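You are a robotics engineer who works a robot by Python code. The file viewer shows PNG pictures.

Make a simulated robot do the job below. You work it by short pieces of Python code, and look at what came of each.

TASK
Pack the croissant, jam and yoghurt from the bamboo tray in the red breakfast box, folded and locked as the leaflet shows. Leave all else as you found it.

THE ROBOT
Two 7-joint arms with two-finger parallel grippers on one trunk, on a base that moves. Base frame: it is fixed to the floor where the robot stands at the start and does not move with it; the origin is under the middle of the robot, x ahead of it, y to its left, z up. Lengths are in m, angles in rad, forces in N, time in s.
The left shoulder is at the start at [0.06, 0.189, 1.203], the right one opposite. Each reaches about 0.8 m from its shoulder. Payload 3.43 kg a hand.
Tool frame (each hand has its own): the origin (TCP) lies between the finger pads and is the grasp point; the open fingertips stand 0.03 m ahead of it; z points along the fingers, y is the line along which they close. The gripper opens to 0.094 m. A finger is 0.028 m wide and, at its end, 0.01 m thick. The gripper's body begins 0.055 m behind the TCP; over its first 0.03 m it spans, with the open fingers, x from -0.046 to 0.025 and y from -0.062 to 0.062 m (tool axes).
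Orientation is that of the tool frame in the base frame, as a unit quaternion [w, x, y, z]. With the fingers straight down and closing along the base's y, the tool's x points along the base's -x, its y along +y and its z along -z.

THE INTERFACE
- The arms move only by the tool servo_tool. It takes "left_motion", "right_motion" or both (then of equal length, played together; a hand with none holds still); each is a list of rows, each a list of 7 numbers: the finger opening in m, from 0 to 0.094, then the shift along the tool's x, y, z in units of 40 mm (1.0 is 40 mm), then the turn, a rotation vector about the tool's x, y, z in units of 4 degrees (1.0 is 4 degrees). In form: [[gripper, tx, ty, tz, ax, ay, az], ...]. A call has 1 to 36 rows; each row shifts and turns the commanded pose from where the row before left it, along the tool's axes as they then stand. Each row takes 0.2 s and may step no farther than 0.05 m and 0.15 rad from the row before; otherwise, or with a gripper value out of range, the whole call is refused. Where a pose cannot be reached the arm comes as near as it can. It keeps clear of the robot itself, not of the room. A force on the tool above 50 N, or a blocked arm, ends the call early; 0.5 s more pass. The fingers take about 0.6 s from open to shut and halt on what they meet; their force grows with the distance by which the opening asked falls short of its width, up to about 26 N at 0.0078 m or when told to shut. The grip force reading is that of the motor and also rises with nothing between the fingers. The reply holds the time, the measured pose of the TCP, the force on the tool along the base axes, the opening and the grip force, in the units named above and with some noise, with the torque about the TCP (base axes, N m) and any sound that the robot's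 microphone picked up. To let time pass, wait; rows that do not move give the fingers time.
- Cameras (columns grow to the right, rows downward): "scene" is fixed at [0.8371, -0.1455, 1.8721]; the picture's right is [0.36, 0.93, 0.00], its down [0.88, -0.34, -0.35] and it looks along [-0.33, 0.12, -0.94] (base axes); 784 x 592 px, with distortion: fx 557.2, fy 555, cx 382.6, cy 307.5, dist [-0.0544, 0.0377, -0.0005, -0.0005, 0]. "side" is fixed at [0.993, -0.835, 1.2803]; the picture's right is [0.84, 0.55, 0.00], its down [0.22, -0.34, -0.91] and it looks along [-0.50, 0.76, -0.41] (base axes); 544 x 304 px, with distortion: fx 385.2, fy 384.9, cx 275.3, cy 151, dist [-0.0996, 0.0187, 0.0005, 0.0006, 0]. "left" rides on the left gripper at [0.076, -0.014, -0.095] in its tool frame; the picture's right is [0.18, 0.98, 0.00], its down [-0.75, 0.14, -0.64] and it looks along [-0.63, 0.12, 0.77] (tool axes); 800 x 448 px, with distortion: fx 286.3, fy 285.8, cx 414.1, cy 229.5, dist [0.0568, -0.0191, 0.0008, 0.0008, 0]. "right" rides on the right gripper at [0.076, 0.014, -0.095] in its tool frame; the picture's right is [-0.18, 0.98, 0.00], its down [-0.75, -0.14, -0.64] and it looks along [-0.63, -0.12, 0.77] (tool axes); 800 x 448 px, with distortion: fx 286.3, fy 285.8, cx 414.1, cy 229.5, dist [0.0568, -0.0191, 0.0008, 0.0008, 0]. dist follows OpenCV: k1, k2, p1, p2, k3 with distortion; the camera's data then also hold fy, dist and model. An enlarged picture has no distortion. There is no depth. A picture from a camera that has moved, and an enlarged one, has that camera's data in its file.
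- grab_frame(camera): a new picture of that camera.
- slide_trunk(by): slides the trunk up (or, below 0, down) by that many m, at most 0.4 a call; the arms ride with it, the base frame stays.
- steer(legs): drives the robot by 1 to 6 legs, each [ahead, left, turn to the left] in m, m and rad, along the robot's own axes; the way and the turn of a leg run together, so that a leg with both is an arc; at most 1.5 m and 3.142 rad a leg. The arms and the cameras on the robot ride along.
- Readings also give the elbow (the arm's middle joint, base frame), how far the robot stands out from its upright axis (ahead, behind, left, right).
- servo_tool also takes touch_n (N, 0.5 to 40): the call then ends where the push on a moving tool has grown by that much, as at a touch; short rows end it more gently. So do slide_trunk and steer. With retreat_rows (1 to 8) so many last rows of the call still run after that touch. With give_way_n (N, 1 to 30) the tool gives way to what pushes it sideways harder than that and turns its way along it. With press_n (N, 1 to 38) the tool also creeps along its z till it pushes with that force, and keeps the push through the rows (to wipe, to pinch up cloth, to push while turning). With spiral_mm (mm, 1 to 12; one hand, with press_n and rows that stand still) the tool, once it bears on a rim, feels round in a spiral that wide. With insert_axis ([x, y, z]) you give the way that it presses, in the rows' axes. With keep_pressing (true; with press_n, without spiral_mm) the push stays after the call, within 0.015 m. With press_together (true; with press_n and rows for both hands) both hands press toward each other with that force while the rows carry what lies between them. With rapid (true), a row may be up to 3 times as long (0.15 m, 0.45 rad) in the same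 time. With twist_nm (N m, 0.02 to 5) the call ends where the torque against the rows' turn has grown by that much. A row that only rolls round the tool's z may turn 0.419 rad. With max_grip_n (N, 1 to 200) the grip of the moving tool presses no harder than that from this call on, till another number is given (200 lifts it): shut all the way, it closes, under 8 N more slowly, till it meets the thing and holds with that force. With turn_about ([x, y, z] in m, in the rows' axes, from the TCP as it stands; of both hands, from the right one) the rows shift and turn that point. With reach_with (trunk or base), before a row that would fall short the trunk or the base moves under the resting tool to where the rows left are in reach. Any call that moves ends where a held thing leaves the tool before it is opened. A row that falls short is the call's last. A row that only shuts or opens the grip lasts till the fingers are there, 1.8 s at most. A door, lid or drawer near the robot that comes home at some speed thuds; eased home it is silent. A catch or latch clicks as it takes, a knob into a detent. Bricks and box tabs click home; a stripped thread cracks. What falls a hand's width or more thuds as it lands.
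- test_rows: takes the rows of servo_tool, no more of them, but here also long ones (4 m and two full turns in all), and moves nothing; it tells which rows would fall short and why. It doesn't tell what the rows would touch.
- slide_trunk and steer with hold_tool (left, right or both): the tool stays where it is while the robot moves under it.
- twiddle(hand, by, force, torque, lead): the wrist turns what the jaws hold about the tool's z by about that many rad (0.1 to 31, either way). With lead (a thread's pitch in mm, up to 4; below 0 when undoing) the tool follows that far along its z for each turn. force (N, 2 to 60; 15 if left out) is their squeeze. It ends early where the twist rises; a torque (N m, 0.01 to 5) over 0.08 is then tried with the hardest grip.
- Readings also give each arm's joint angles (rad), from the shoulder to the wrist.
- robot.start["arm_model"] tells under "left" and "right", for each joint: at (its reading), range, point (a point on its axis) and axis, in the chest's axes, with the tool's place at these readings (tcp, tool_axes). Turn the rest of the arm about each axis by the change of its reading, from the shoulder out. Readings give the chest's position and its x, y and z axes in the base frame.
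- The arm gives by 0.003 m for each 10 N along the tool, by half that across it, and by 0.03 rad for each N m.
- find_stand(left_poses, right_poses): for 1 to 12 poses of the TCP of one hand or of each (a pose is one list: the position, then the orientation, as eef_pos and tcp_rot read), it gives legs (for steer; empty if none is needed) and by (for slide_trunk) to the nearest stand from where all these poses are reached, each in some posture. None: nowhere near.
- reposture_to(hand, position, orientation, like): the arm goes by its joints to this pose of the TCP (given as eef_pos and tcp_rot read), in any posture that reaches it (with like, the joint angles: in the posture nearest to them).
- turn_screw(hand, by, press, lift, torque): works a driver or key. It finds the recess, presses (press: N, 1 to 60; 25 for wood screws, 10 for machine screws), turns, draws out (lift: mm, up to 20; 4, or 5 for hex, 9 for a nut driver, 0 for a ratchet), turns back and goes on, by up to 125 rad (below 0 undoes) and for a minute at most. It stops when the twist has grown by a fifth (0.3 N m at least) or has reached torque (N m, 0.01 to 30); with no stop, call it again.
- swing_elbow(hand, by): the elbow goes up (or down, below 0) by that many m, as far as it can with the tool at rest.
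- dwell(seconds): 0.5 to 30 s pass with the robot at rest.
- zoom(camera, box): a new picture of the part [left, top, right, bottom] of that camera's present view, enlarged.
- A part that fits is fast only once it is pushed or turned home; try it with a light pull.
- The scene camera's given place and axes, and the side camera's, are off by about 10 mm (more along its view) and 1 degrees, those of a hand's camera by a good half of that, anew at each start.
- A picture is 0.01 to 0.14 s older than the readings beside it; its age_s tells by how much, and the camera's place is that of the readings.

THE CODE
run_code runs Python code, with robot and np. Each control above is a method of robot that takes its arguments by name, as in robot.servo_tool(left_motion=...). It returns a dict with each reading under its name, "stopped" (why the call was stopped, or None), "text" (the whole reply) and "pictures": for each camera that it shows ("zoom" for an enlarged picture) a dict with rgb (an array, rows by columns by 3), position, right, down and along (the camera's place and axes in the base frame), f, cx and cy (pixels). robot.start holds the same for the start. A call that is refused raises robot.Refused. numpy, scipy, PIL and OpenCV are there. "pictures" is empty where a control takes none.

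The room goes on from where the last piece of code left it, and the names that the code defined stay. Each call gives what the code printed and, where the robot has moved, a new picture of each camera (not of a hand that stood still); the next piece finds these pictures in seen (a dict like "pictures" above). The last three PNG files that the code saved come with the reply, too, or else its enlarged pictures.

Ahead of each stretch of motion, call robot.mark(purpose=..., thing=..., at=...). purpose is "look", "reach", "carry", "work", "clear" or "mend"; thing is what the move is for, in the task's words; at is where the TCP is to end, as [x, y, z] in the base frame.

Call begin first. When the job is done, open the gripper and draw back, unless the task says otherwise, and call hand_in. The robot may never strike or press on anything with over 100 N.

Request:
begin()

```text
The code runs in /workdir/runs/start0.
t: 0.0
left_eef_pos: [0.3349, 0.4169, 1.059]
left_tcp_rot: [-0.001, 0.0, 1.0, 0.0]
left_contact_force: [-0.7, -0.4, -0.5]
left_moment: [-0.01, 0.02, 0.0]
left_width: 0.0941
left_grip_force: 0.1
left_joint angles: [0.695, 0.353, 0.239, 1.932, 0.0, 0.618, -0.695]
left_elbow: [0.1912, 0.2969, 1.461]
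right_eef_pos: [0.3804, -0.522, 0.9597]
right_tcp_rot: [-0.001, 0.0, 1.0, 0.0]
right_contact_force: [-0.2, -0.1, 0.2]
right_moment: [-0.02, -0.02, -0.01]
right_width: 0.0942
right_grip_force: 0.1
right_joint angles: [0.806, 0.787, 0.288, 1.414, 0.0, 0.651, -0.806]
right_elbow: [0.2498, -0.3837, 1.3627]
trunk travel left (down, up): [-0.775, 0.215]
robot x, y, heading: [0.0002, 0.0018, 0.004]
stands out: [0.434, 0.253, 0.479, 0.584]
chest position: [0.0018, -0.0015, 1.2028]
chest axes: [[1.0, 0.0, -0.0013], [0.0, 1.0, 0.0004], [0.0013, -0.0004, 1.0]]
at 0 s; pictures: scene, right, left, side
```

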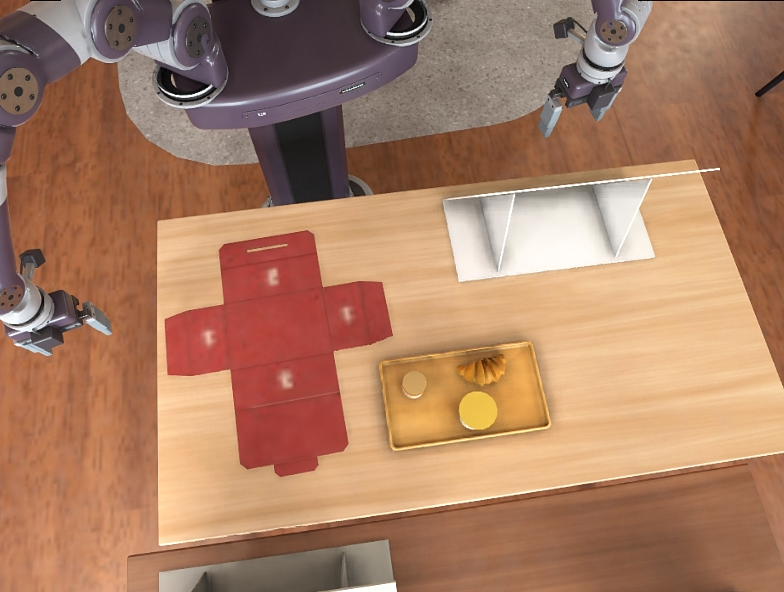

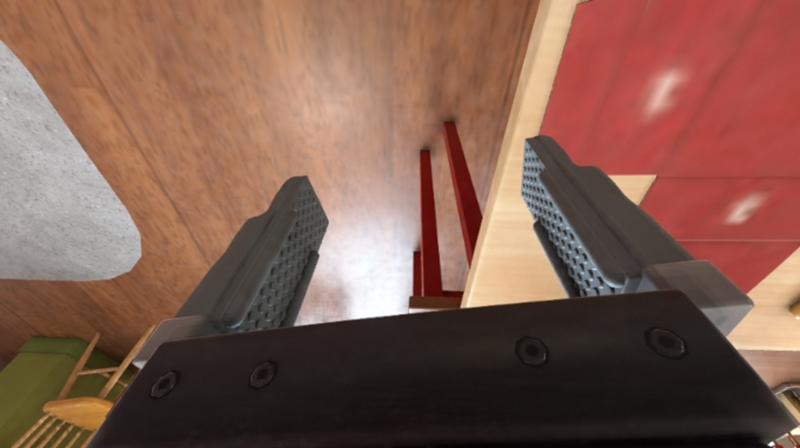

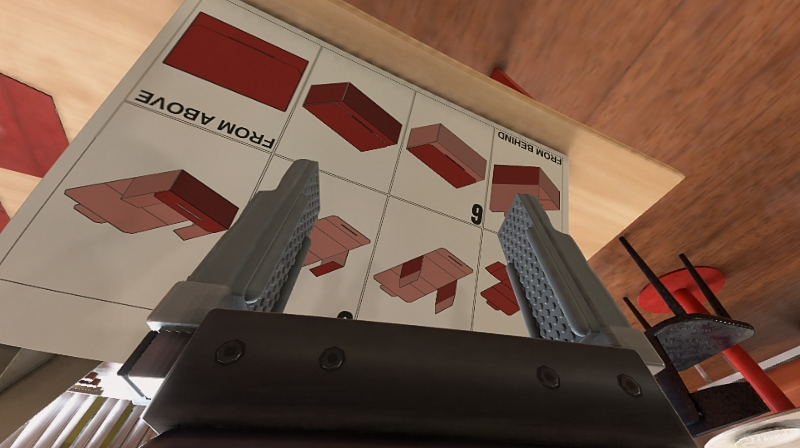

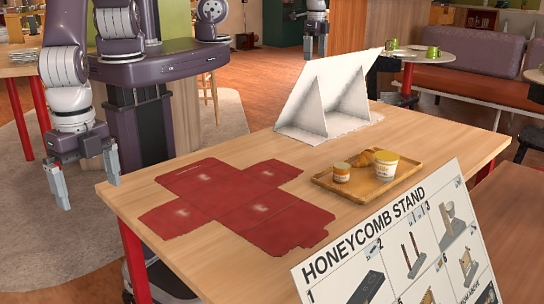

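```python
from PIL import Image
import cv2
print(robot.start.keys())
for k,v in robot.start['pictures'].items():
    print(k,{a:(b if a!='rgb' else b.shape) for a,b in v.items()})
z=robot.zoom(camera='left',box=[0,0,600,340])
print({a:(b if a!='rgb' else b.shape) for a,b in z['pictures']['zoom'].items()})
Image.fromarray(z['pictures']['zoom']['rgb']).rotate(180).save('l1.png')
z=robot.zoom(camera='scene',box=[150,210,410,490])
Image.fromarray(z['pictures']['zoom']['rgb']).save('s1.png'); zs=z['pictures']['zoom']
print({a:(b if a!='rgb' else b.shape) for a,b in zs.items()})
z=robot.zoom(camera='side',box=[120,130,440,290])
Image.fromarray(z['pictures']['zoom']['rgb']).save('s2.png')
print(robot.start['arm_model'])
```

```text
dict_keys(['stopped', 'text', 't', 'left_eef_pos', 'left_tcp_rot', 'left_contact_force', 'left_moment', 'left_width', 'left_grip_force', 'left_joint angles', 'left_elbow', 'right_eef_pos', 'right_tcp_rot', 'right_contact_force', 'right_moment', 'right_width', 'right_grip_force', 'right_joint angles', 'right_elbow', 'trunk travel left (down, up)', 'robot x, y, heading', 'stands out', 'chest position', 'chest axes', 'pictures', 'arm_model'])
scene {'position': array([ 0.8371, -0.1455,  1.8721]), 'right': array([0.3579, 0.9338, 0.    ]), 'down': array([ 0.875 , -0.3354, -0.3491]), 'along': array([-0.3259,  0.1249, -0.9371]), 'f': 557.2, 'cx': 382.6, 'cy': 307.5, 'fy': 555.0, 'dist': array([-0.0544,  0.0377, -0.0005, -0.0005,  0.    ]), 'model': 'radial', 'age_s': 0.083, 'rgb': (592, 784, 3)}
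right {'position': array([ 0.3022, -0.5067,  1.0548]), 'right': array([0.1844, 0.9828, 0.001 ]), 'down': array([ 0.7534, -0.142 ,  0.642 ]), 'along': array([ 0.6311, -0.1176, -0.7667]), 'f': 286.3, 'cx': 414.1, 'cy': 229.5, 'fy': 285.8, 'dist': array([ 0.0568, -0.0191,  0.0008,  0.0008,  0.    ]), 'model': 'radial', 'age_s': 0.083, 'rgb': (448, 800, 3)}
left {'position': array([0.2595, 0.4039, 1.1539]), 'right': array([-0.1851,  0.9827,  0.0014]), 'down': array([0.7549, 0.1413, 0.6404]), 'along': array([ 0.6291,  0.1197, -0.7681]), 'f': 286.3, 'cx': 414.1, 'cy': 229.5, 'fy': 285.8, 'dist': array([ 0.0568, -0.0191,  0.0008,  0.0008,  0.    ]), 'model': 'radial', 'age_s': 0.09, 'rgb': (448, 800, 3)}
side {'position': array([ 0.993 , -0.835 ,  1.2803]), 'right': array([0.8364, 0.5481, 0.    ]), 'down': array([ 0.2243, -0.3423, -0.9124]), 'along': array([-0.5001,  0.7632, -0.4092]), 'f': 385.2, 'cx': 275.3, 'cy': 151.0, 'fy': 384.9, 'dist': array([-0.0996,  0.0187,  0.0005,  0.0006,  0.    ]), 'model': 'radial', 'age_s': 0.095, 'rgb': (304, 544, 3)}
{'position': array([0.2595, 0.4039, 1.1539]), 'right': array([-0.1851,  0.9827,  0.0014]), 'down': array([0.7549, 0.1413, 0.6404]), 'along': array([ 0.6291,  0.1197, -0.7681]), 'f': 380.7, 'cx': 548.8, 'cy': 303.0, 'age_s': 0.09, 'rgb': (448, 800, 3)}
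{'position': array([ 0.8371, -0.1455,  1.8721]), 'right': array([0.3579, 0.9338, 0.    ]), 'down': array([ 0.875 , -0.3354, -0.3491]), 'along': array([-0.3259,  0.1249, -0.9371]), 'f': 1158.6, 'cx': 608.1, 'cy': 205.2, 'age_s': 0.083, 'rgb': (591, 784, 3)}
{'left': {'at': [0.69429, 0.35186, 0.23981, 1.93208, 0.00017, 0.61767, -0.69447], 'range': [[-2.25147, 2.25147], [-0.31416, 2.70526], [-0.45379, 1.65806], [0.03491, 2.56563], [-2.86234, 2.86234], [-2.00713, 0.95993], [-3.00197, 3.00197]], 'point': [[0.0585, 0.1893, -0.0996], [0.0584, 0.1893, 0.0004], [0.1003, 0.2244, 0.1495], [0.1903, 0.2995, 0.262], [0.2506, 0.3496, 0.2116], [0.3327, 0.4177, 0.0618], [0.3328, 0.4177, -0.0082]], 'axis': [[-0.0013, 0.0004, 1.0], [-0.6398, 0.7685, -0.0011], [-0.6398, 0.7685, -0.0011], [-0.6398, 0.7685, -0.0011], [-0.4462, -0.3703, 0.8147], [-0.64, 0.7684, -0.0013], [-0.0015, 0.0004, 1.0]], 'slides': [False, False, False, False, False, False, False], 'tcp': [0.333, 0.4177, -0.1432], 'tool_axes': [[-1.0, 0.0001, -0.0015], [0.0001, 1.0, -0.0004], [0.0015, -0.0004, -1.0]]}, 'right': {'at': [0.80687, 0.78749, 0.28868, 1.41389, 0.00035, 0.65118, -0.80721], 'range': [[-2.25147, 2.25147], [-0.31416, 2.70526], [-0.45379, 1.65806], [0.03491, 2.56563], [-2.86234, 2.86234], [-2.00713, 0.95993], [-3.00197, 3.00197]], 'point': [[0.0585, -0.1884, -0.0994], [0.0584, -0.1884, 0.0006], [0.1361, -0.2696, 0.1127], [0.2441, -0.3823, 0.1577], [0.2995, -0.4402, 0.11], [0.3769, -0.5208, -0.0361], [0.377, -0.5208, -0.1061]], 'axis': [[0.0013, -0.0004, -1.0], [0.7221, 0.6917, 0.0007], [0.7221, 0.6917, 0.0007], [0.7221, 0.6917, 0.0007], [0.4205, -0.4382, -0.7945], [0.7223, 0.6915, 0.0009], [0.0017, -0.0005, -1.0]], 'slides': [False, False, False, False, False, False, False], 'tcp': [0.3772, -0.5209, -0.2411], 'tool_axes':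 [[-1.0, 0.0, -0.0017], [0.0, 1.0, -0.0005], [0.0017, -0.0005, -1.0]]}}
at 0 s; pictures: l1.png, s1.png, s2.png
```

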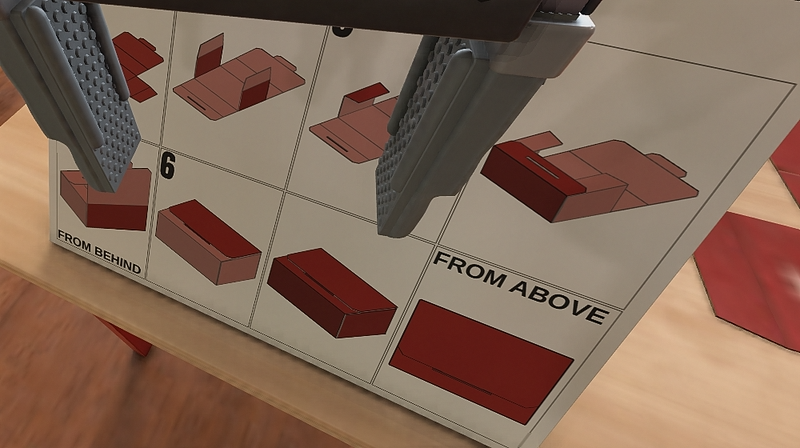

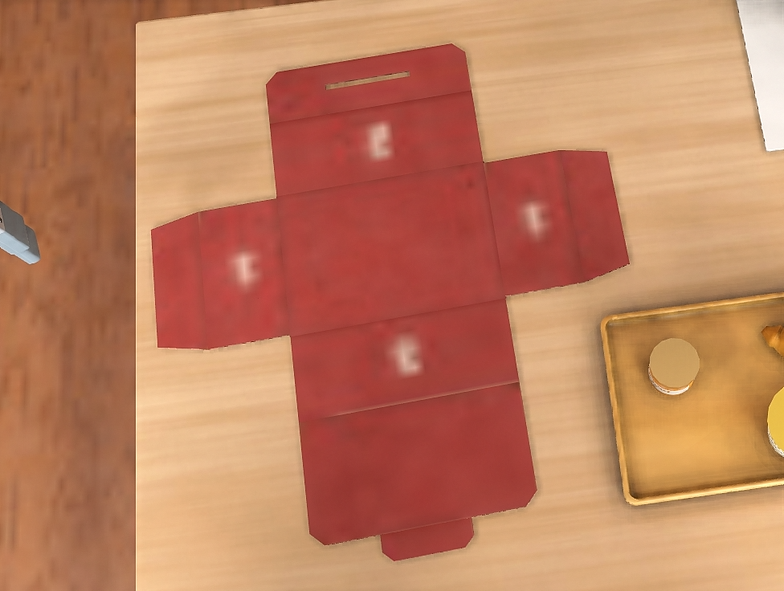

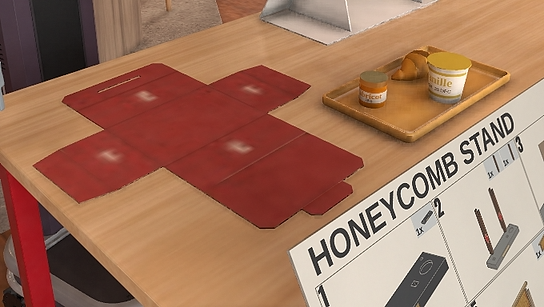

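```python
def Z(cam,box,name,rot=0):
    z=robot.zoom(camera=cam,box=box)['pictures']['zoom']
    im=Image.fromarray(z['rgb'])
    if rot: im=im.rotate(rot,expand=True)
    im.save(name); return z
Z('left',[290,170,560,340],'l1.png',180)
Z('left',[40,130,290,270],'l2.png',180)
Z('left',[290,70,580,230],'l3.png',180)
```

```text
at 0 s; pictures: l1.png, l2.png, l3.png
```

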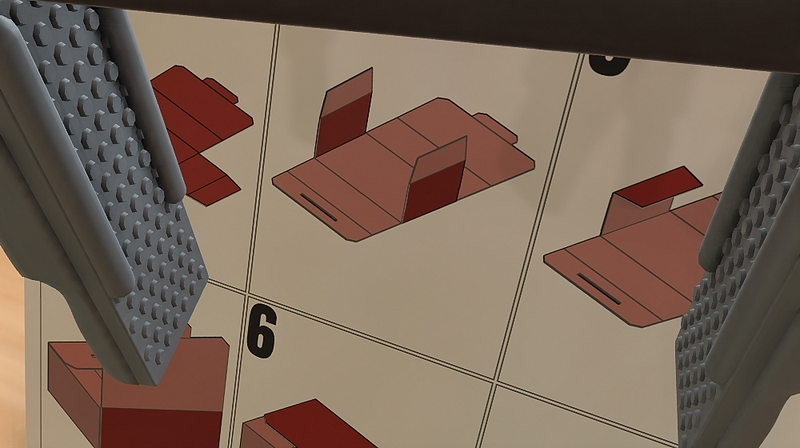

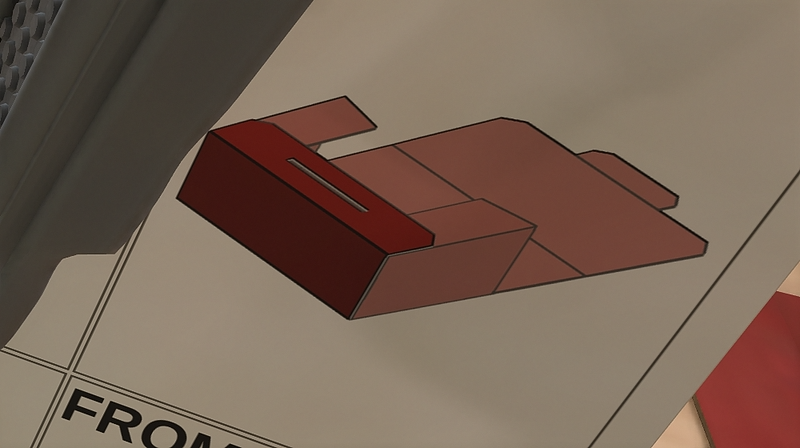

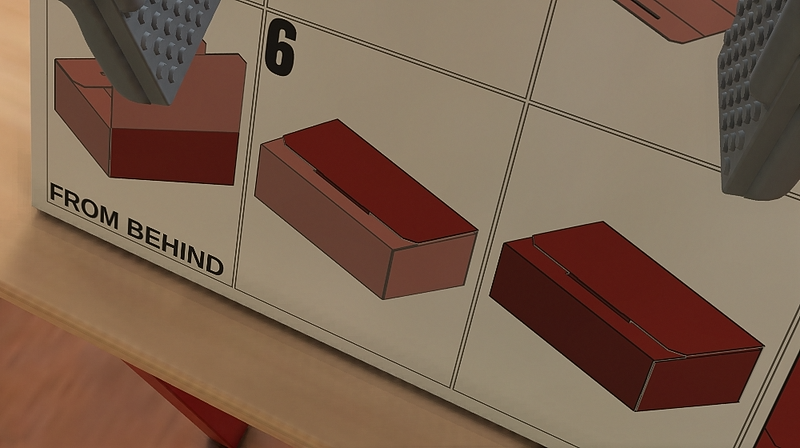

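```python
def ray(cam,u,v):
    f=cam['f']; fy=cam.get('fy',f)
    if 'dist' in cam and cam['dist'] is not None:
        K=np.array([[f,0,cam['cx']],[0,fy,cam['cy']],[0,0,1.]])
        p=cv2.undistortPointsIter(np.array([[[u,v]]],float),K,np.array(cam['dist'],float),None,None,(3,100,1e-9))[0,0]
    else: p=np.array([(u-cam['cx'])/f,(v-cam['cy'])/fy])
    d=p[0]*np.array(cam['right'])+p[1]*np.array(cam['down'])+np.array(cam['along'])
    return np.array(cam['position'],float),d/np.linalg.norm(d)
def onz(cam,u,v,z):
    o,d=ray(cam,u,v); return o+d*(z-o[2])/d[2]
def proj(cam,P):
    P=np.atleast_2d(P)-np.array(cam['position'])
    c=np.stack([P@cam['right'],P@cam['down'],P@cam['along']],1)
    x=c[:,0]/c[:,2]; y=c[:,1]/c[:,2]
    if 'dist' in cam and cam['dist'] is not None:
        k1,k2,p1,p2,k3=cam['dist']; r2=x*x+y*y; rad=1+k1*r2+k2*r2*r2+k3*r2**3
        x,y=x*rad+2*p1*x*y+p2*(r2+2*x*x), y*rad+p1*(r2+2*y*y)+2*p2*x*y
    return np.stack([cam['f']*x+cam['cx'],cam.get('fy',cam['f'])*y+cam['cy']],1)
def tri(obs):
    A=np.zeros((3,3));b=np.zeros(3);R=[]
    for cam,u,v in obs:
        o,d=ray(cam,u,v);M=np.eye(3)-np.outer(d,d);A+=M;b+=M@o;R.append((o,M))
    p=np.linalg.solve(A,b)
    return p,[round(float(np.linalg.norm(M@(p-o))),4) for o,M in R]
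np.set_printoptions(precision=4,suppress=True,linewidth=160)
P0=robot.start['pictures']
zA=Z('scene',[155,220,405,400],'a.png')
zB=Z('scene',[190,330,400,488],'b.png')
zC=Z('side',[130,150,340,268],'c.png')
Image.fromarray(zC['rgb']).resize((1088,zC['rgb'].shape[0]*2),Image.LANCZOS).save('c.png')
for z in (zA,zB,zC): print(z['rgb'].shape,z['f'],z['cx'],z['cy'])
```

```text
(591, 784, 3) 1732.6 714.0 287.4
(591, 784, 3) 2051.6 717.9 -83.4
(307, 544, 3) 977.7 377.7 2.7
at 0 s; pictures: a.png, b.png, c.png
```

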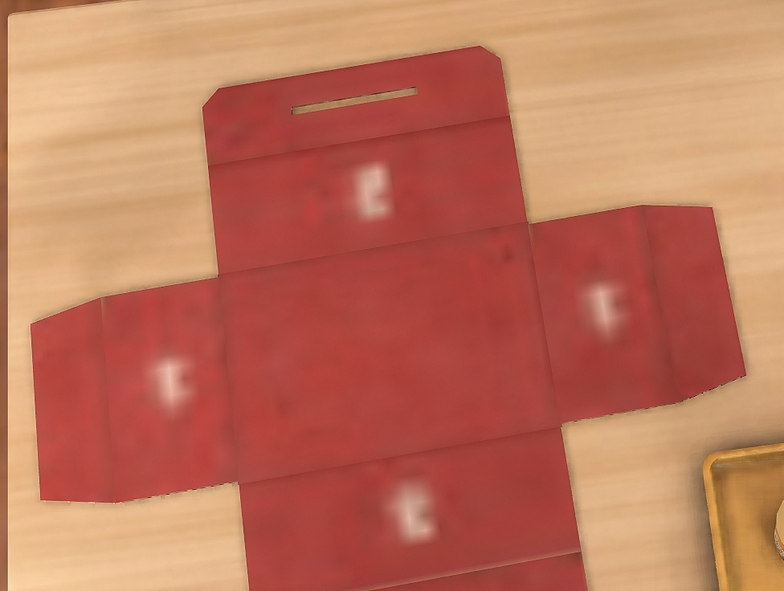

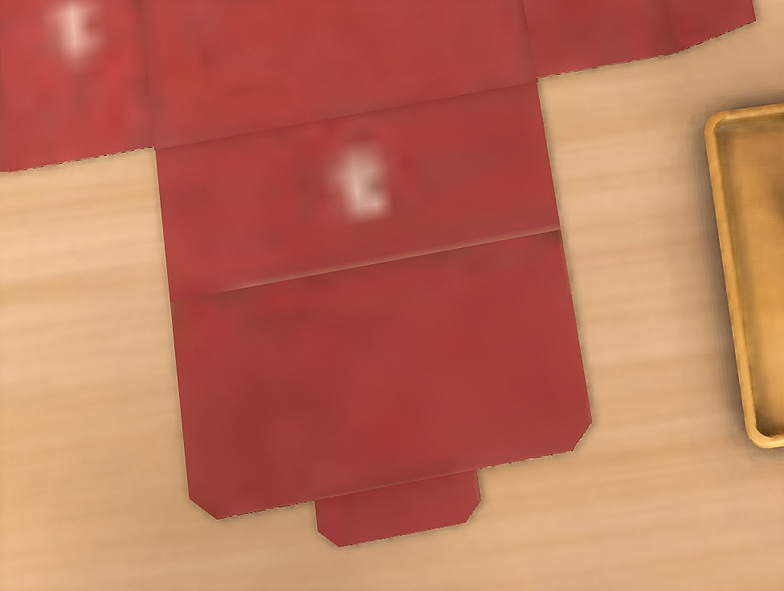

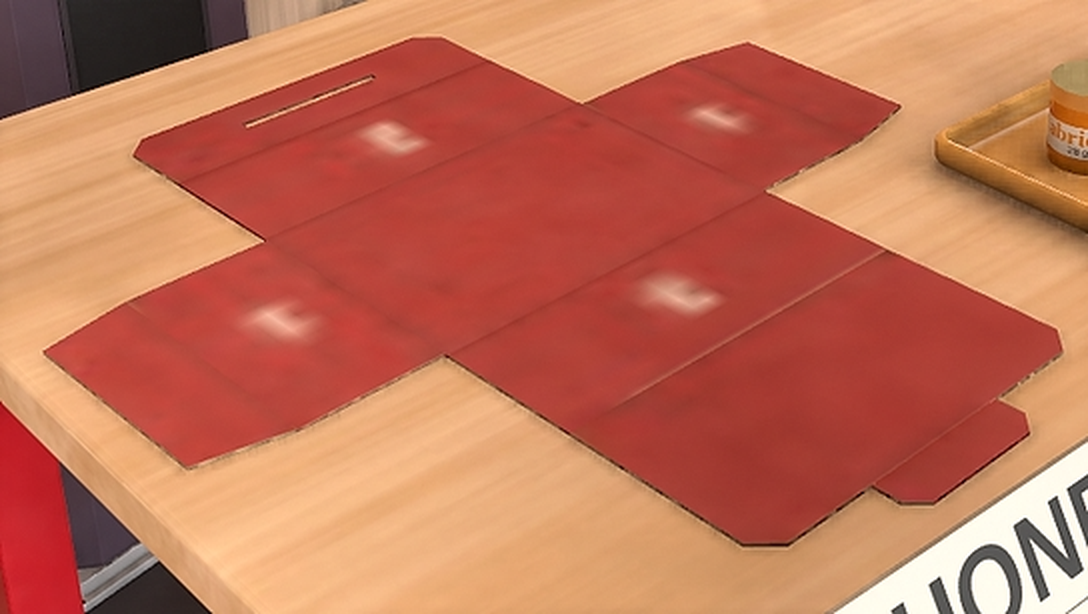

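```python
pts={'bNR':((zA,219,274),(265,240)),'bNL':((zA,528,224),(584,103)),'bFL':((zA,561,425),(766,191)),'bFR':((zA,238,483),(444,357)),
'fR1':((zA,31,324),(43,353)),'fR2':((zA,41,499),(190,467)),'fL1':((zA,712,207),(748,42)),'fL2':((zA,746,375),(901,105)),
'slR':((zA,292,110),(246,126)),'slL':((zA,416,91),(374,77)),
'lidR':((zB,218,519),(790,544)),'lidL':((zB,573,451),(1060,356)),'tabR':((zB,339,547),(934,502)),'tabL':((zB,466,522),(1029,434))}
for k,(a,b) in pts.items():
    p,e=tri([a,(zC,b[0]/2,b[1]/2)]); print(k,p,e)
zR=Z('right',[480,0,800,320],'a.png')
zT=Z('scene',[370,330,560,460],'b.png')
zU=Z('side',[300,130,430,210],'c.png')
for z in (zR,zT,zU): print(z['rgb'].shape,z['f'],z['cx'],z['cy'])
```

```text
bNR [ 0.3508 -0.2983  0.8039] [0.0114, 0.0114]
bNL [ 0.3876 -0.0983  0.8009] [0.0101, 0.0101]
bFL [ 0.5248 -0.1248  0.8003] [0.008, 0.008]
bFR [ 0.49   -0.326   0.8046] [0.0093, 0.0093]
fR1 [ 0.3426 -0.4198  0.8067] [0.0123, 0.0123]
fR2 [ 0.4588 -0.4411  0.8087] [0.0114, 0.0114]
fL1 [0.4175 0.0204 0.7976] [0.0087, 0.0087]
fL2 [ 0.5342 -0.0024  0.7979] [0.0068, 0.0068]
slR [ 0.2531 -0.2195  0.8029] [0.0125, 0.0125]
slL [ 0.268  -0.137   0.8013] [0.0117, 0.0117]
lidR [ 0.6828 -0.3491  0.8065] [0.0062, 0.0062]
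lidL [ 0.7121 -0.174   0.7989] [0.0038, 0.0038]
tabR [ 0.7161 -0.2976  0.8054] [0.005, 0.005]
tabL [ 0.7265 -0.2354  0.8022] [0.0044, 0.0044]
(448, 800, 3) 409.1 210.1 319.6
(591, 784, 3) 2278.3 51.6 -66.8
(307, 544, 3) 1452.1 -71.5 80.5
at 0 s; pictures: a.png, b.png, c.png
```

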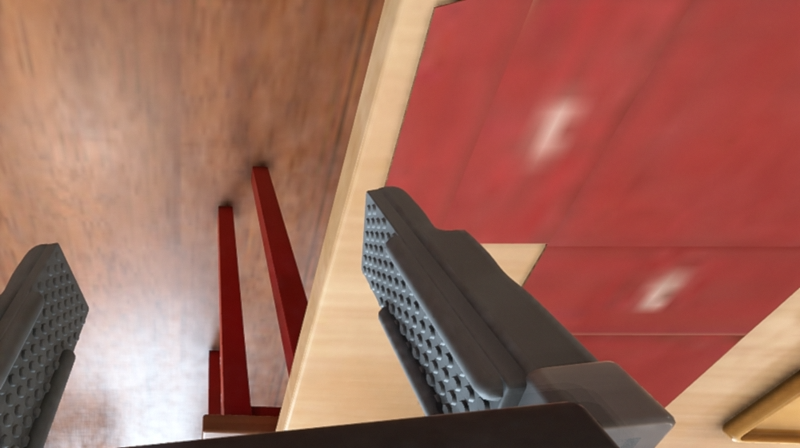

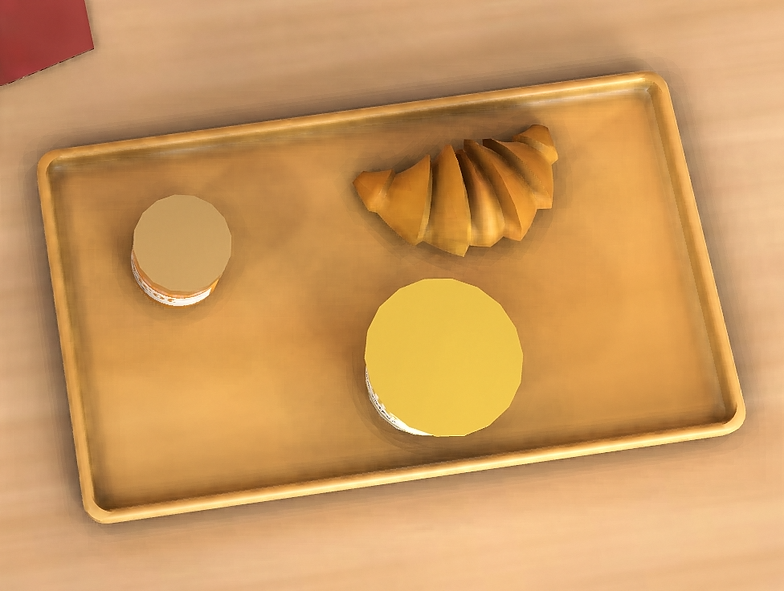

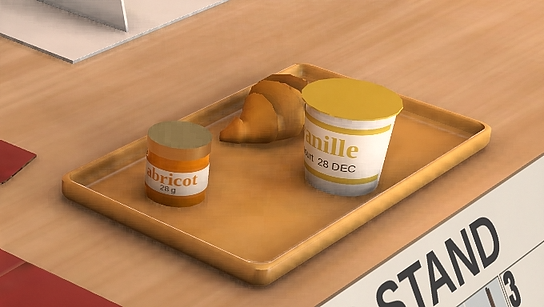

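```python
S=P0['scene']
for k,(u,v) in {'tNR':(157,222),'tFR':(160,545),'tNL':(695,160),'leafbaseR0':(443,200),'leafbaseR1':(459,281),'leafbaseL1':(654,257)}.items(): print(k,onz(S,u,v,0.80))
print('leaf top', onz(S,446,199,1.0), onz(S,720,170,1.0))
a=Z('left',[220,145,353,220],'a.png')
b=Z('side',[35,130,135,215],'b.png')
c=Z('side',[240,225,330,265],'c.png')
```

```text
tNR [ 0.099  -0.3935  0.8   ]
tFR [ 0.7477 -0.5386  0.8   ]
tNL [0.3817 0.8055 0.8   ]
leafbaseR0 [0.2736 0.214  0.8   ]
leafbaseR1 [0.466 0.168 0.8  ]
leafbaseL1 [0.5647 0.5843 0.8   ]
leaf top [0.3788 0.1529 1.    ] [0.5026 0.6605 1.    ]
at 0 s; pictures: a.png, b.png, c.png
```

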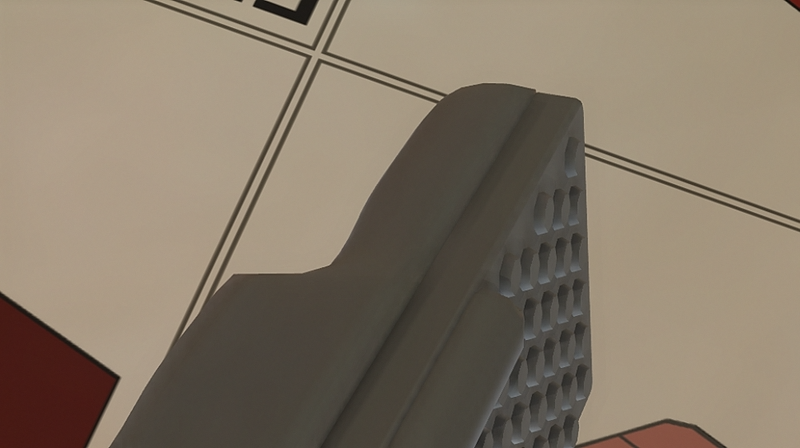

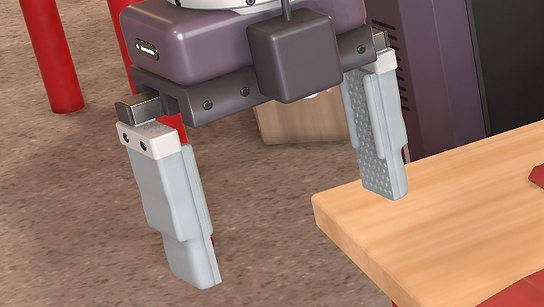

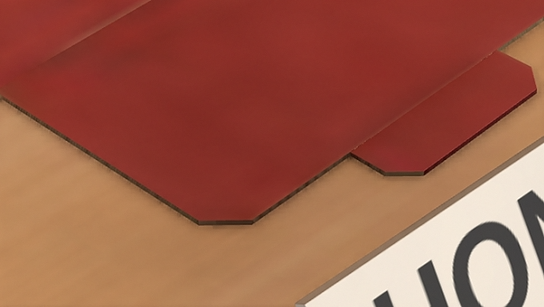

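```python
from scipy.spatial.transform import Rotation as Rot, Slerp
from scipy.interpolate import PchipInterpolator, CubicSpline
def q2R(q): return Rot.from_quat([q[1],q[2],q[3],q[0]]).as_matrix()
def R2q(R):
    q=Rot.from_matrix(R).as_quat(); return [float(q[3]),float(q[0]),float(q[1]),float(q[2])]
last=robot.start
def pose(h,r=None):
    r=r or last
    return np.array(r[h+'_eef_pos'],float),q2R(r[h+'_tcp_rot'])
D=np.pi/180
def rx(a): return Rot.from_rotvec([a,0,0]).as_matrix()
def ry(a): return Rot.from_rotvec([0,a,0]).as_matrix()
def rz(a): return Rot.from_rotvec([0,0,a]).as_matrix()
RD=np.diag([-1.,1,-1])
grip={'left':0.094,'right':0.094}
def to_rows(h,seq,start=None):
    p,R=start or pose(h); rows=[]
    for (p1,R1,g) in seq:
        t=R.T@(np.array(p1)-p)/0.04; a=Rot.from_matrix(R.T@R1).as_rotvec()/(4*D)
        rows.append([float(np.clip(g,0,0.094))]+[float(x) for x in t]+[float(x) for x in a]); p,R=np.array(p1),R1
    return rows
def path(h,wps,n=None,v=0.035,w=0.11,start=None,g0=None,ease=True):
    p,R=start or pose(h)
    P=[p]+[np.array(x[0],float) for x in wps]; Rs=[R]+[x[1] for x in wps]; G=[grip[h] if g0 is None else g0]+[x[2] for x in wps]
    c=[max(np.linalg.norm(P[i+1]-P[i])/v,Rot.from_matrix(Rs[i].T@Rs[i+1]).magnitude()/w,0.3) for i in range(len(wps))]
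    s=np.r_[0,np.cumsum(c)]
    if n is None: n=int(np.ceil(s[-1]+(2 if ease else 0)))
    wt=np.ones(n)
    if ease and n>=5: wt[0]=wt[-1]=0.35; wt[1]=wt[-2]=0.75
    u=np.minimum(np.cumsum(wt)/wt.sum()*s[-1],s[-1])
    fp=PchipInterpolator(s,np.array(P)); fr=Slerp(s,Rot.from_matrix(np.array(Rs)))
    return [(fp(x),fr(x).as_matrix(),float(np.interp(x,s,G))) for x in u]
LOG=[]
def show(r):
    for h in ('left','right'):
        p,R=pose(h,r)
        print(h,p,'z-axis',R[:,2],'y-axis',R[:,1],'F',r[h+'_contact_force'],'M',r[h+'_moment'],'w',r[h+'_width'],'gf',r[h+'_grip_force'])
    print('t',r['t'],'stopped',r['stopped'])
    extra=[l for l in r['text'].split('\n') if not any(l.startswith(k) for k in ('t:','left_','right_','trunk travel','robot x','stands out','chest'))]
    if extra: print(' | '.join(extra))
def go(left=None,right=None,quiet=False,**kw):
    global last
    seqs={k:v for k,v in (('left',left),('right',right)) if v is not None}
    n=max(len(s) for s in seqs.values()); args={}
    for h,s in seqs.items():
        s=list(s)+[s[-1]]*(n-len(s)); args[h+'_motion']=to_rows(h,s)
    r=robot.servo_tool(**args,**kw); last=r; LOG.append(r)
    for h,s in seqs.items(): grip[h]=s[-1][2]
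    if not quiet: show(r)
    return r
def test(left=None,right=None,sl=None,sr=None):
    seqs={k:v for k,v in (('left',left),('right',right)) if v is not None}
    n=max(len(s) for s in seqs.values()); args={}
    for h,s in seqs.items():
        s=list(s)+[s[-1]]*(n-len(s)); args[h+'_motion']=to_rows(h,s)
    r=robot.test_rows(**args); print(r['text']); return r
Sd=P0['side']; L=P0['left']
print(tri([(S,446,199),(Sd,305,62)]),tri([(S,720,170),(Sd,383,47)]))
print('table pts',[onz(S,*uv,0.80) for uv in [(157,222),(160,545)]])
for k,(a,b) in pts.items(): print(k,onz(*a,0.802))
print(robot.start['text'])
```

```text
(array([0.4363, 0.1353, 1.0691]), [0.0207, 0.0207]) (array([0.5263, 0.6117, 1.0535]), [0.0032, 0.0032])
table pts [array([ 0.099 , -0.3935,  0.8   ]), array([ 0.7477, -0.5386,  0.8   ])]
bNR [ 0.339 -0.305  0.802]
bNL [ 0.3783 -0.1027  0.802 ]
bFL [ 0.5177 -0.128   0.802 ]
bFR [ 0.4805 -0.3313  0.802 ]
fR1 [ 0.3289 -0.4291  0.802 ]
fR2 [ 0.446 -0.45   0.802]
fL1 [0.4107 0.0165 0.802 ]
fL2 [ 0.5288 -0.0052  0.802 ]
slR [ 0.2403 -0.2265  0.802 ]
slL [ 0.2569 -0.1427  0.802 ]
lidR [ 0.6763 -0.3525  0.802 ]
lidL [ 0.7088 -0.1751  0.802 ]
tabR [ 0.7109 -0.2998  0.802 ]
tabL [ 0.7222 -0.2368  0.802 ]
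t: 0.0
left_eef_pos: [0.3349, 0.4169, 1.059]
left_tcp_rot: [-0.001, 0.0, 1.0, 0.0]
left_contact_force: [-0.7, -0.4, -0.5]
left_moment: [-0.01, 0.02, 0.0]
left_width: 0.0941
left_grip_force: 0.1
left_joint angles: [0.695, 0.353, 0.239, 1.932, 0.0, 0.618, -0.695]
left_elbow: [0.1912, 0.2969, 1.461]
right_eef_pos: [0.3804, -0.522, 0.9597]
right_tcp_rot: [-0.001, 0.0, 1.0, 0.0]
right_contact_force: [-0.2, -0.1, 0.2]
right_moment: [-0.02, -0.02, -0.01]
right_width: 0.0942
right_grip_force: 0.1
right_joint angles: [0.806, 0.787, 0.288, 1.414, 0.0, 0.651, -0.806]
right_elbow: [0.2498, -0.3837, 1.3627]
trunk travel left (down, up): [-0.775, 0.215]
robot x, y, heading: [0.0002, 0.0018, 0.004]
stands out: [0.434, 0.253, 0.479, 0.584]
chest position: [0.0018, -0.0015, 1.2028]
chest axes: [[1.0, 0.0, -0.0013], [0.0, 1.0, 0.0004], [0.0013, -0.0004, 1.0]]
at 0 s; pictures: none, as the robot has not moved
```

```python
gam=-10.6*D
RB=rz(gam)@RD
sl=path('left',[([0.325,0.35,1.16],rz(-3*D)@ry(-24*D)@RD,0.094)],n=7)
sr=path('right',[([0.41,-0.37,0.965],rz(-6*D)@RD,0.06)],n=7)
print((rz(-3*D)@ry(-24*D)@RD)[:,2])
t=test(left=sl,right=sr)
robot.mark(purpose='reach',thing='red breakfast box blank (reading the leaflet on the way)',at=[0.41,-0.37,0.965])
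r=go(left=sl,right=sr)
```

```text
[ 0.4062 -0.0213 -0.9135]
every row is in reach
left [0.3258 0.3507 1.1605] z-axis [ 0.4085 -0.0246 -0.9124] y-axis [ 0.0538  0.9985 -0.0028] F [0.4, -0.9, -0.7] M [-0.01, 0.01, 0.04] w 0.0941 gf 0.0
right [ 0.4077 -0.3672  0.9646] z-axis [-0.0021 -0.0019 -1.    ] y-axis [ 0.1098  0.994  -0.0021] F [0.1, 0.2, -0.4] M [-0.02, -0.01, -0.03] w 0.0601 gf 0.0
t 2.8 stopped None
left joints allow a turn about the tool's z of: [1.745, -4.189] | right joints allow a turn about the tool's z of: [3.316, -2.618]
at 3 s; pictures: scene, right, left, side
```

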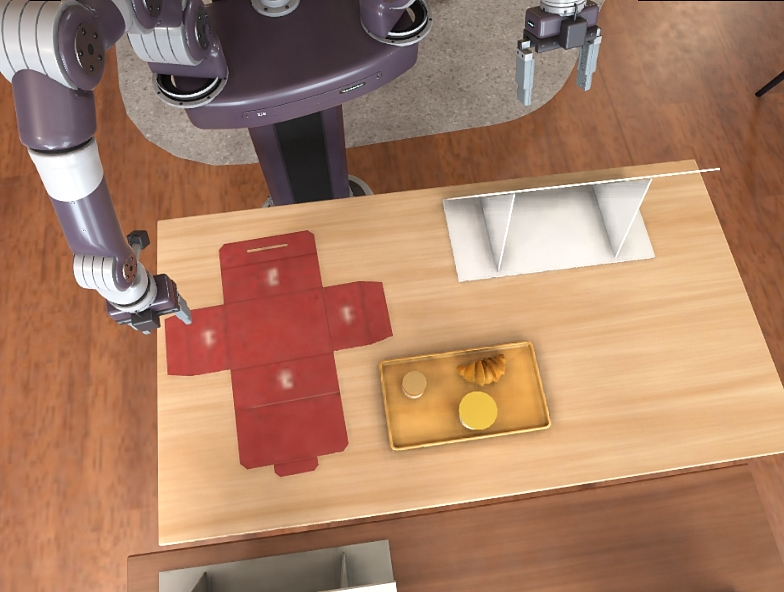

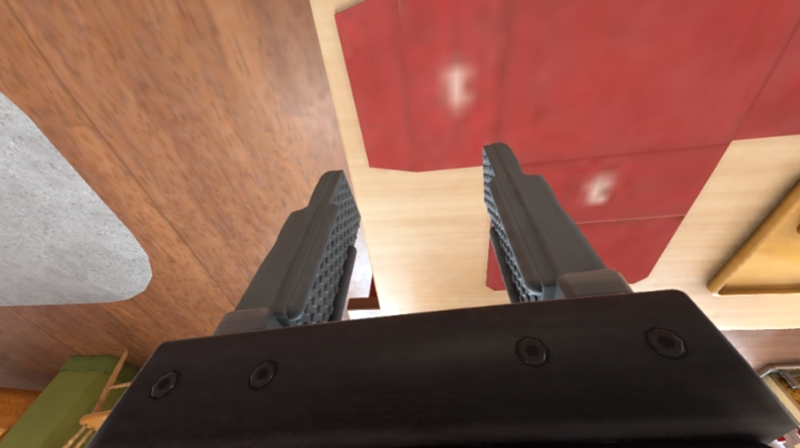

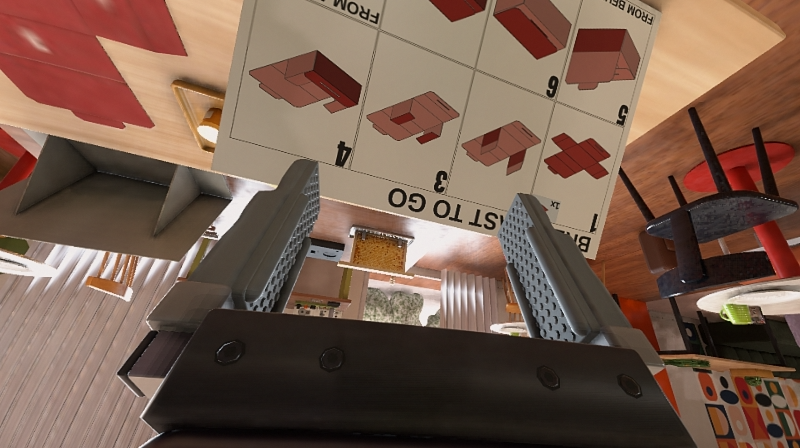

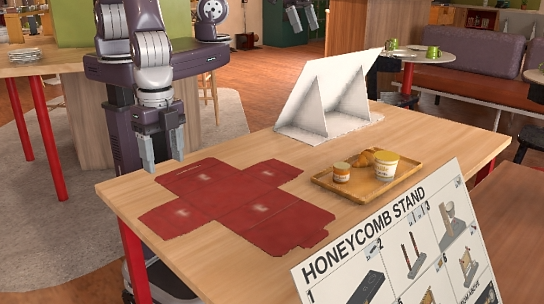

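```python
P1=dict(seen); r1=last
Z('left',[450,0,680,270],'a.png',180)
Z('left',[230,30,480,200],'b.png',180)
Z('left',[545,10,665,100],'c.png',180)
```

```text
at 3 s; pictures: a.png, b.png, c.png
```

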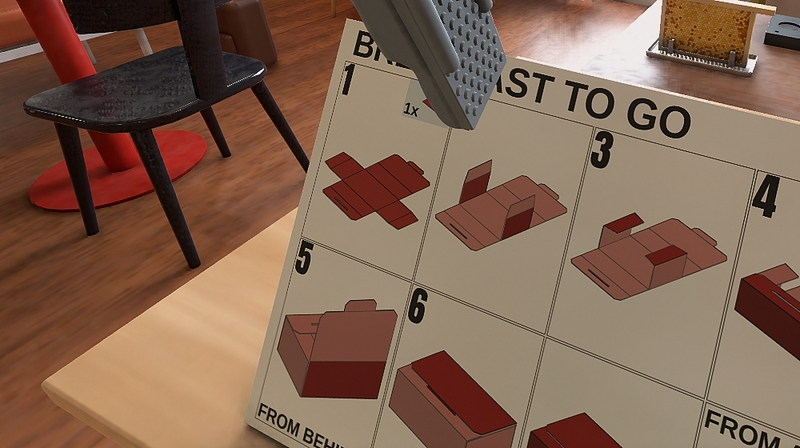

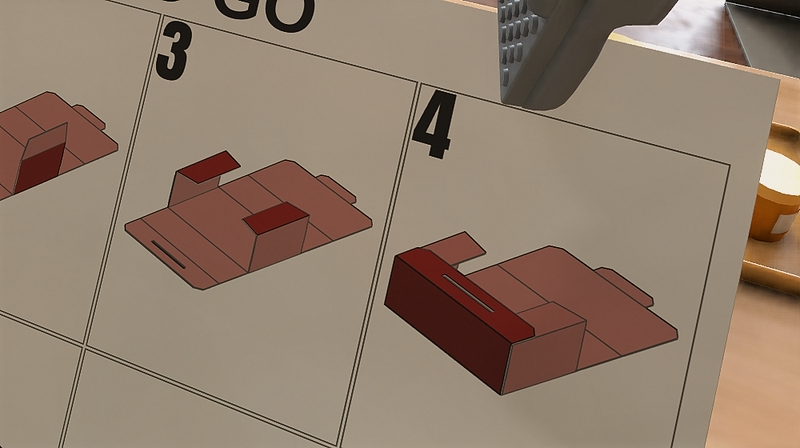

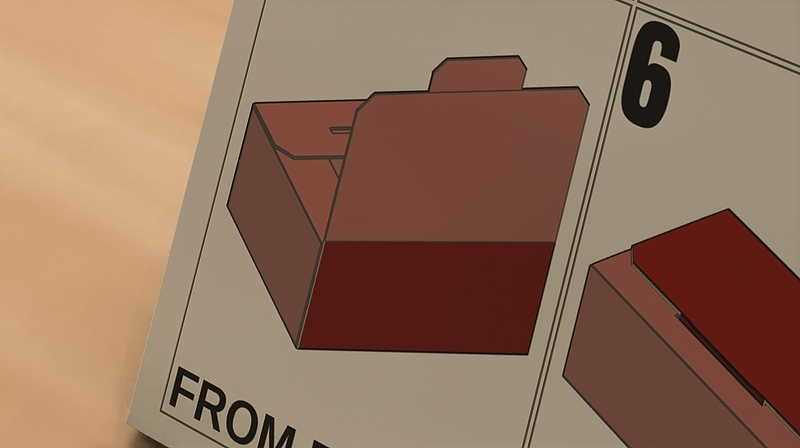

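```python
def ZZ(cam,box):
    z=dict(robot.zoom(camera=cam,box=[int(b) for b in box])['pictures']['zoom']); z['cam']=cam; return z
IM=[]
def add(z,cam,tag):
    z=dict(z); z['cam']=cam; z['tag']=tag; IM.append(z); return z
add(zA,'scene','zA');add(zB,'scene','zB');add(zC,'side','zC');add(zR,'right','r0');add(P0['left'],'left','l0')
add(ZZ('left',[0,0,270,150]),'left','l1')
add(ZZ('right',[320,0,620,190]),'right','r1a')
add(ZZ('right',[470,90,800,310]),'right','r1b')
add(ZZ('scene',[155,220,405,400]),'scene','s1')
Image.fromarray(IM[-4]['rgb']).save('a.png');Image.fromarray(IM[-3]['rgb']).save('b.png');Image.fromarray(IM[-2]['rgb']).save('c.png')
zf1=ZZ('side',[115,95,215,185]); zf2=ZZ('scene',[490,0,630,110])
```

```text
at 3 s; pictures: a.png, b.png, c.png
```

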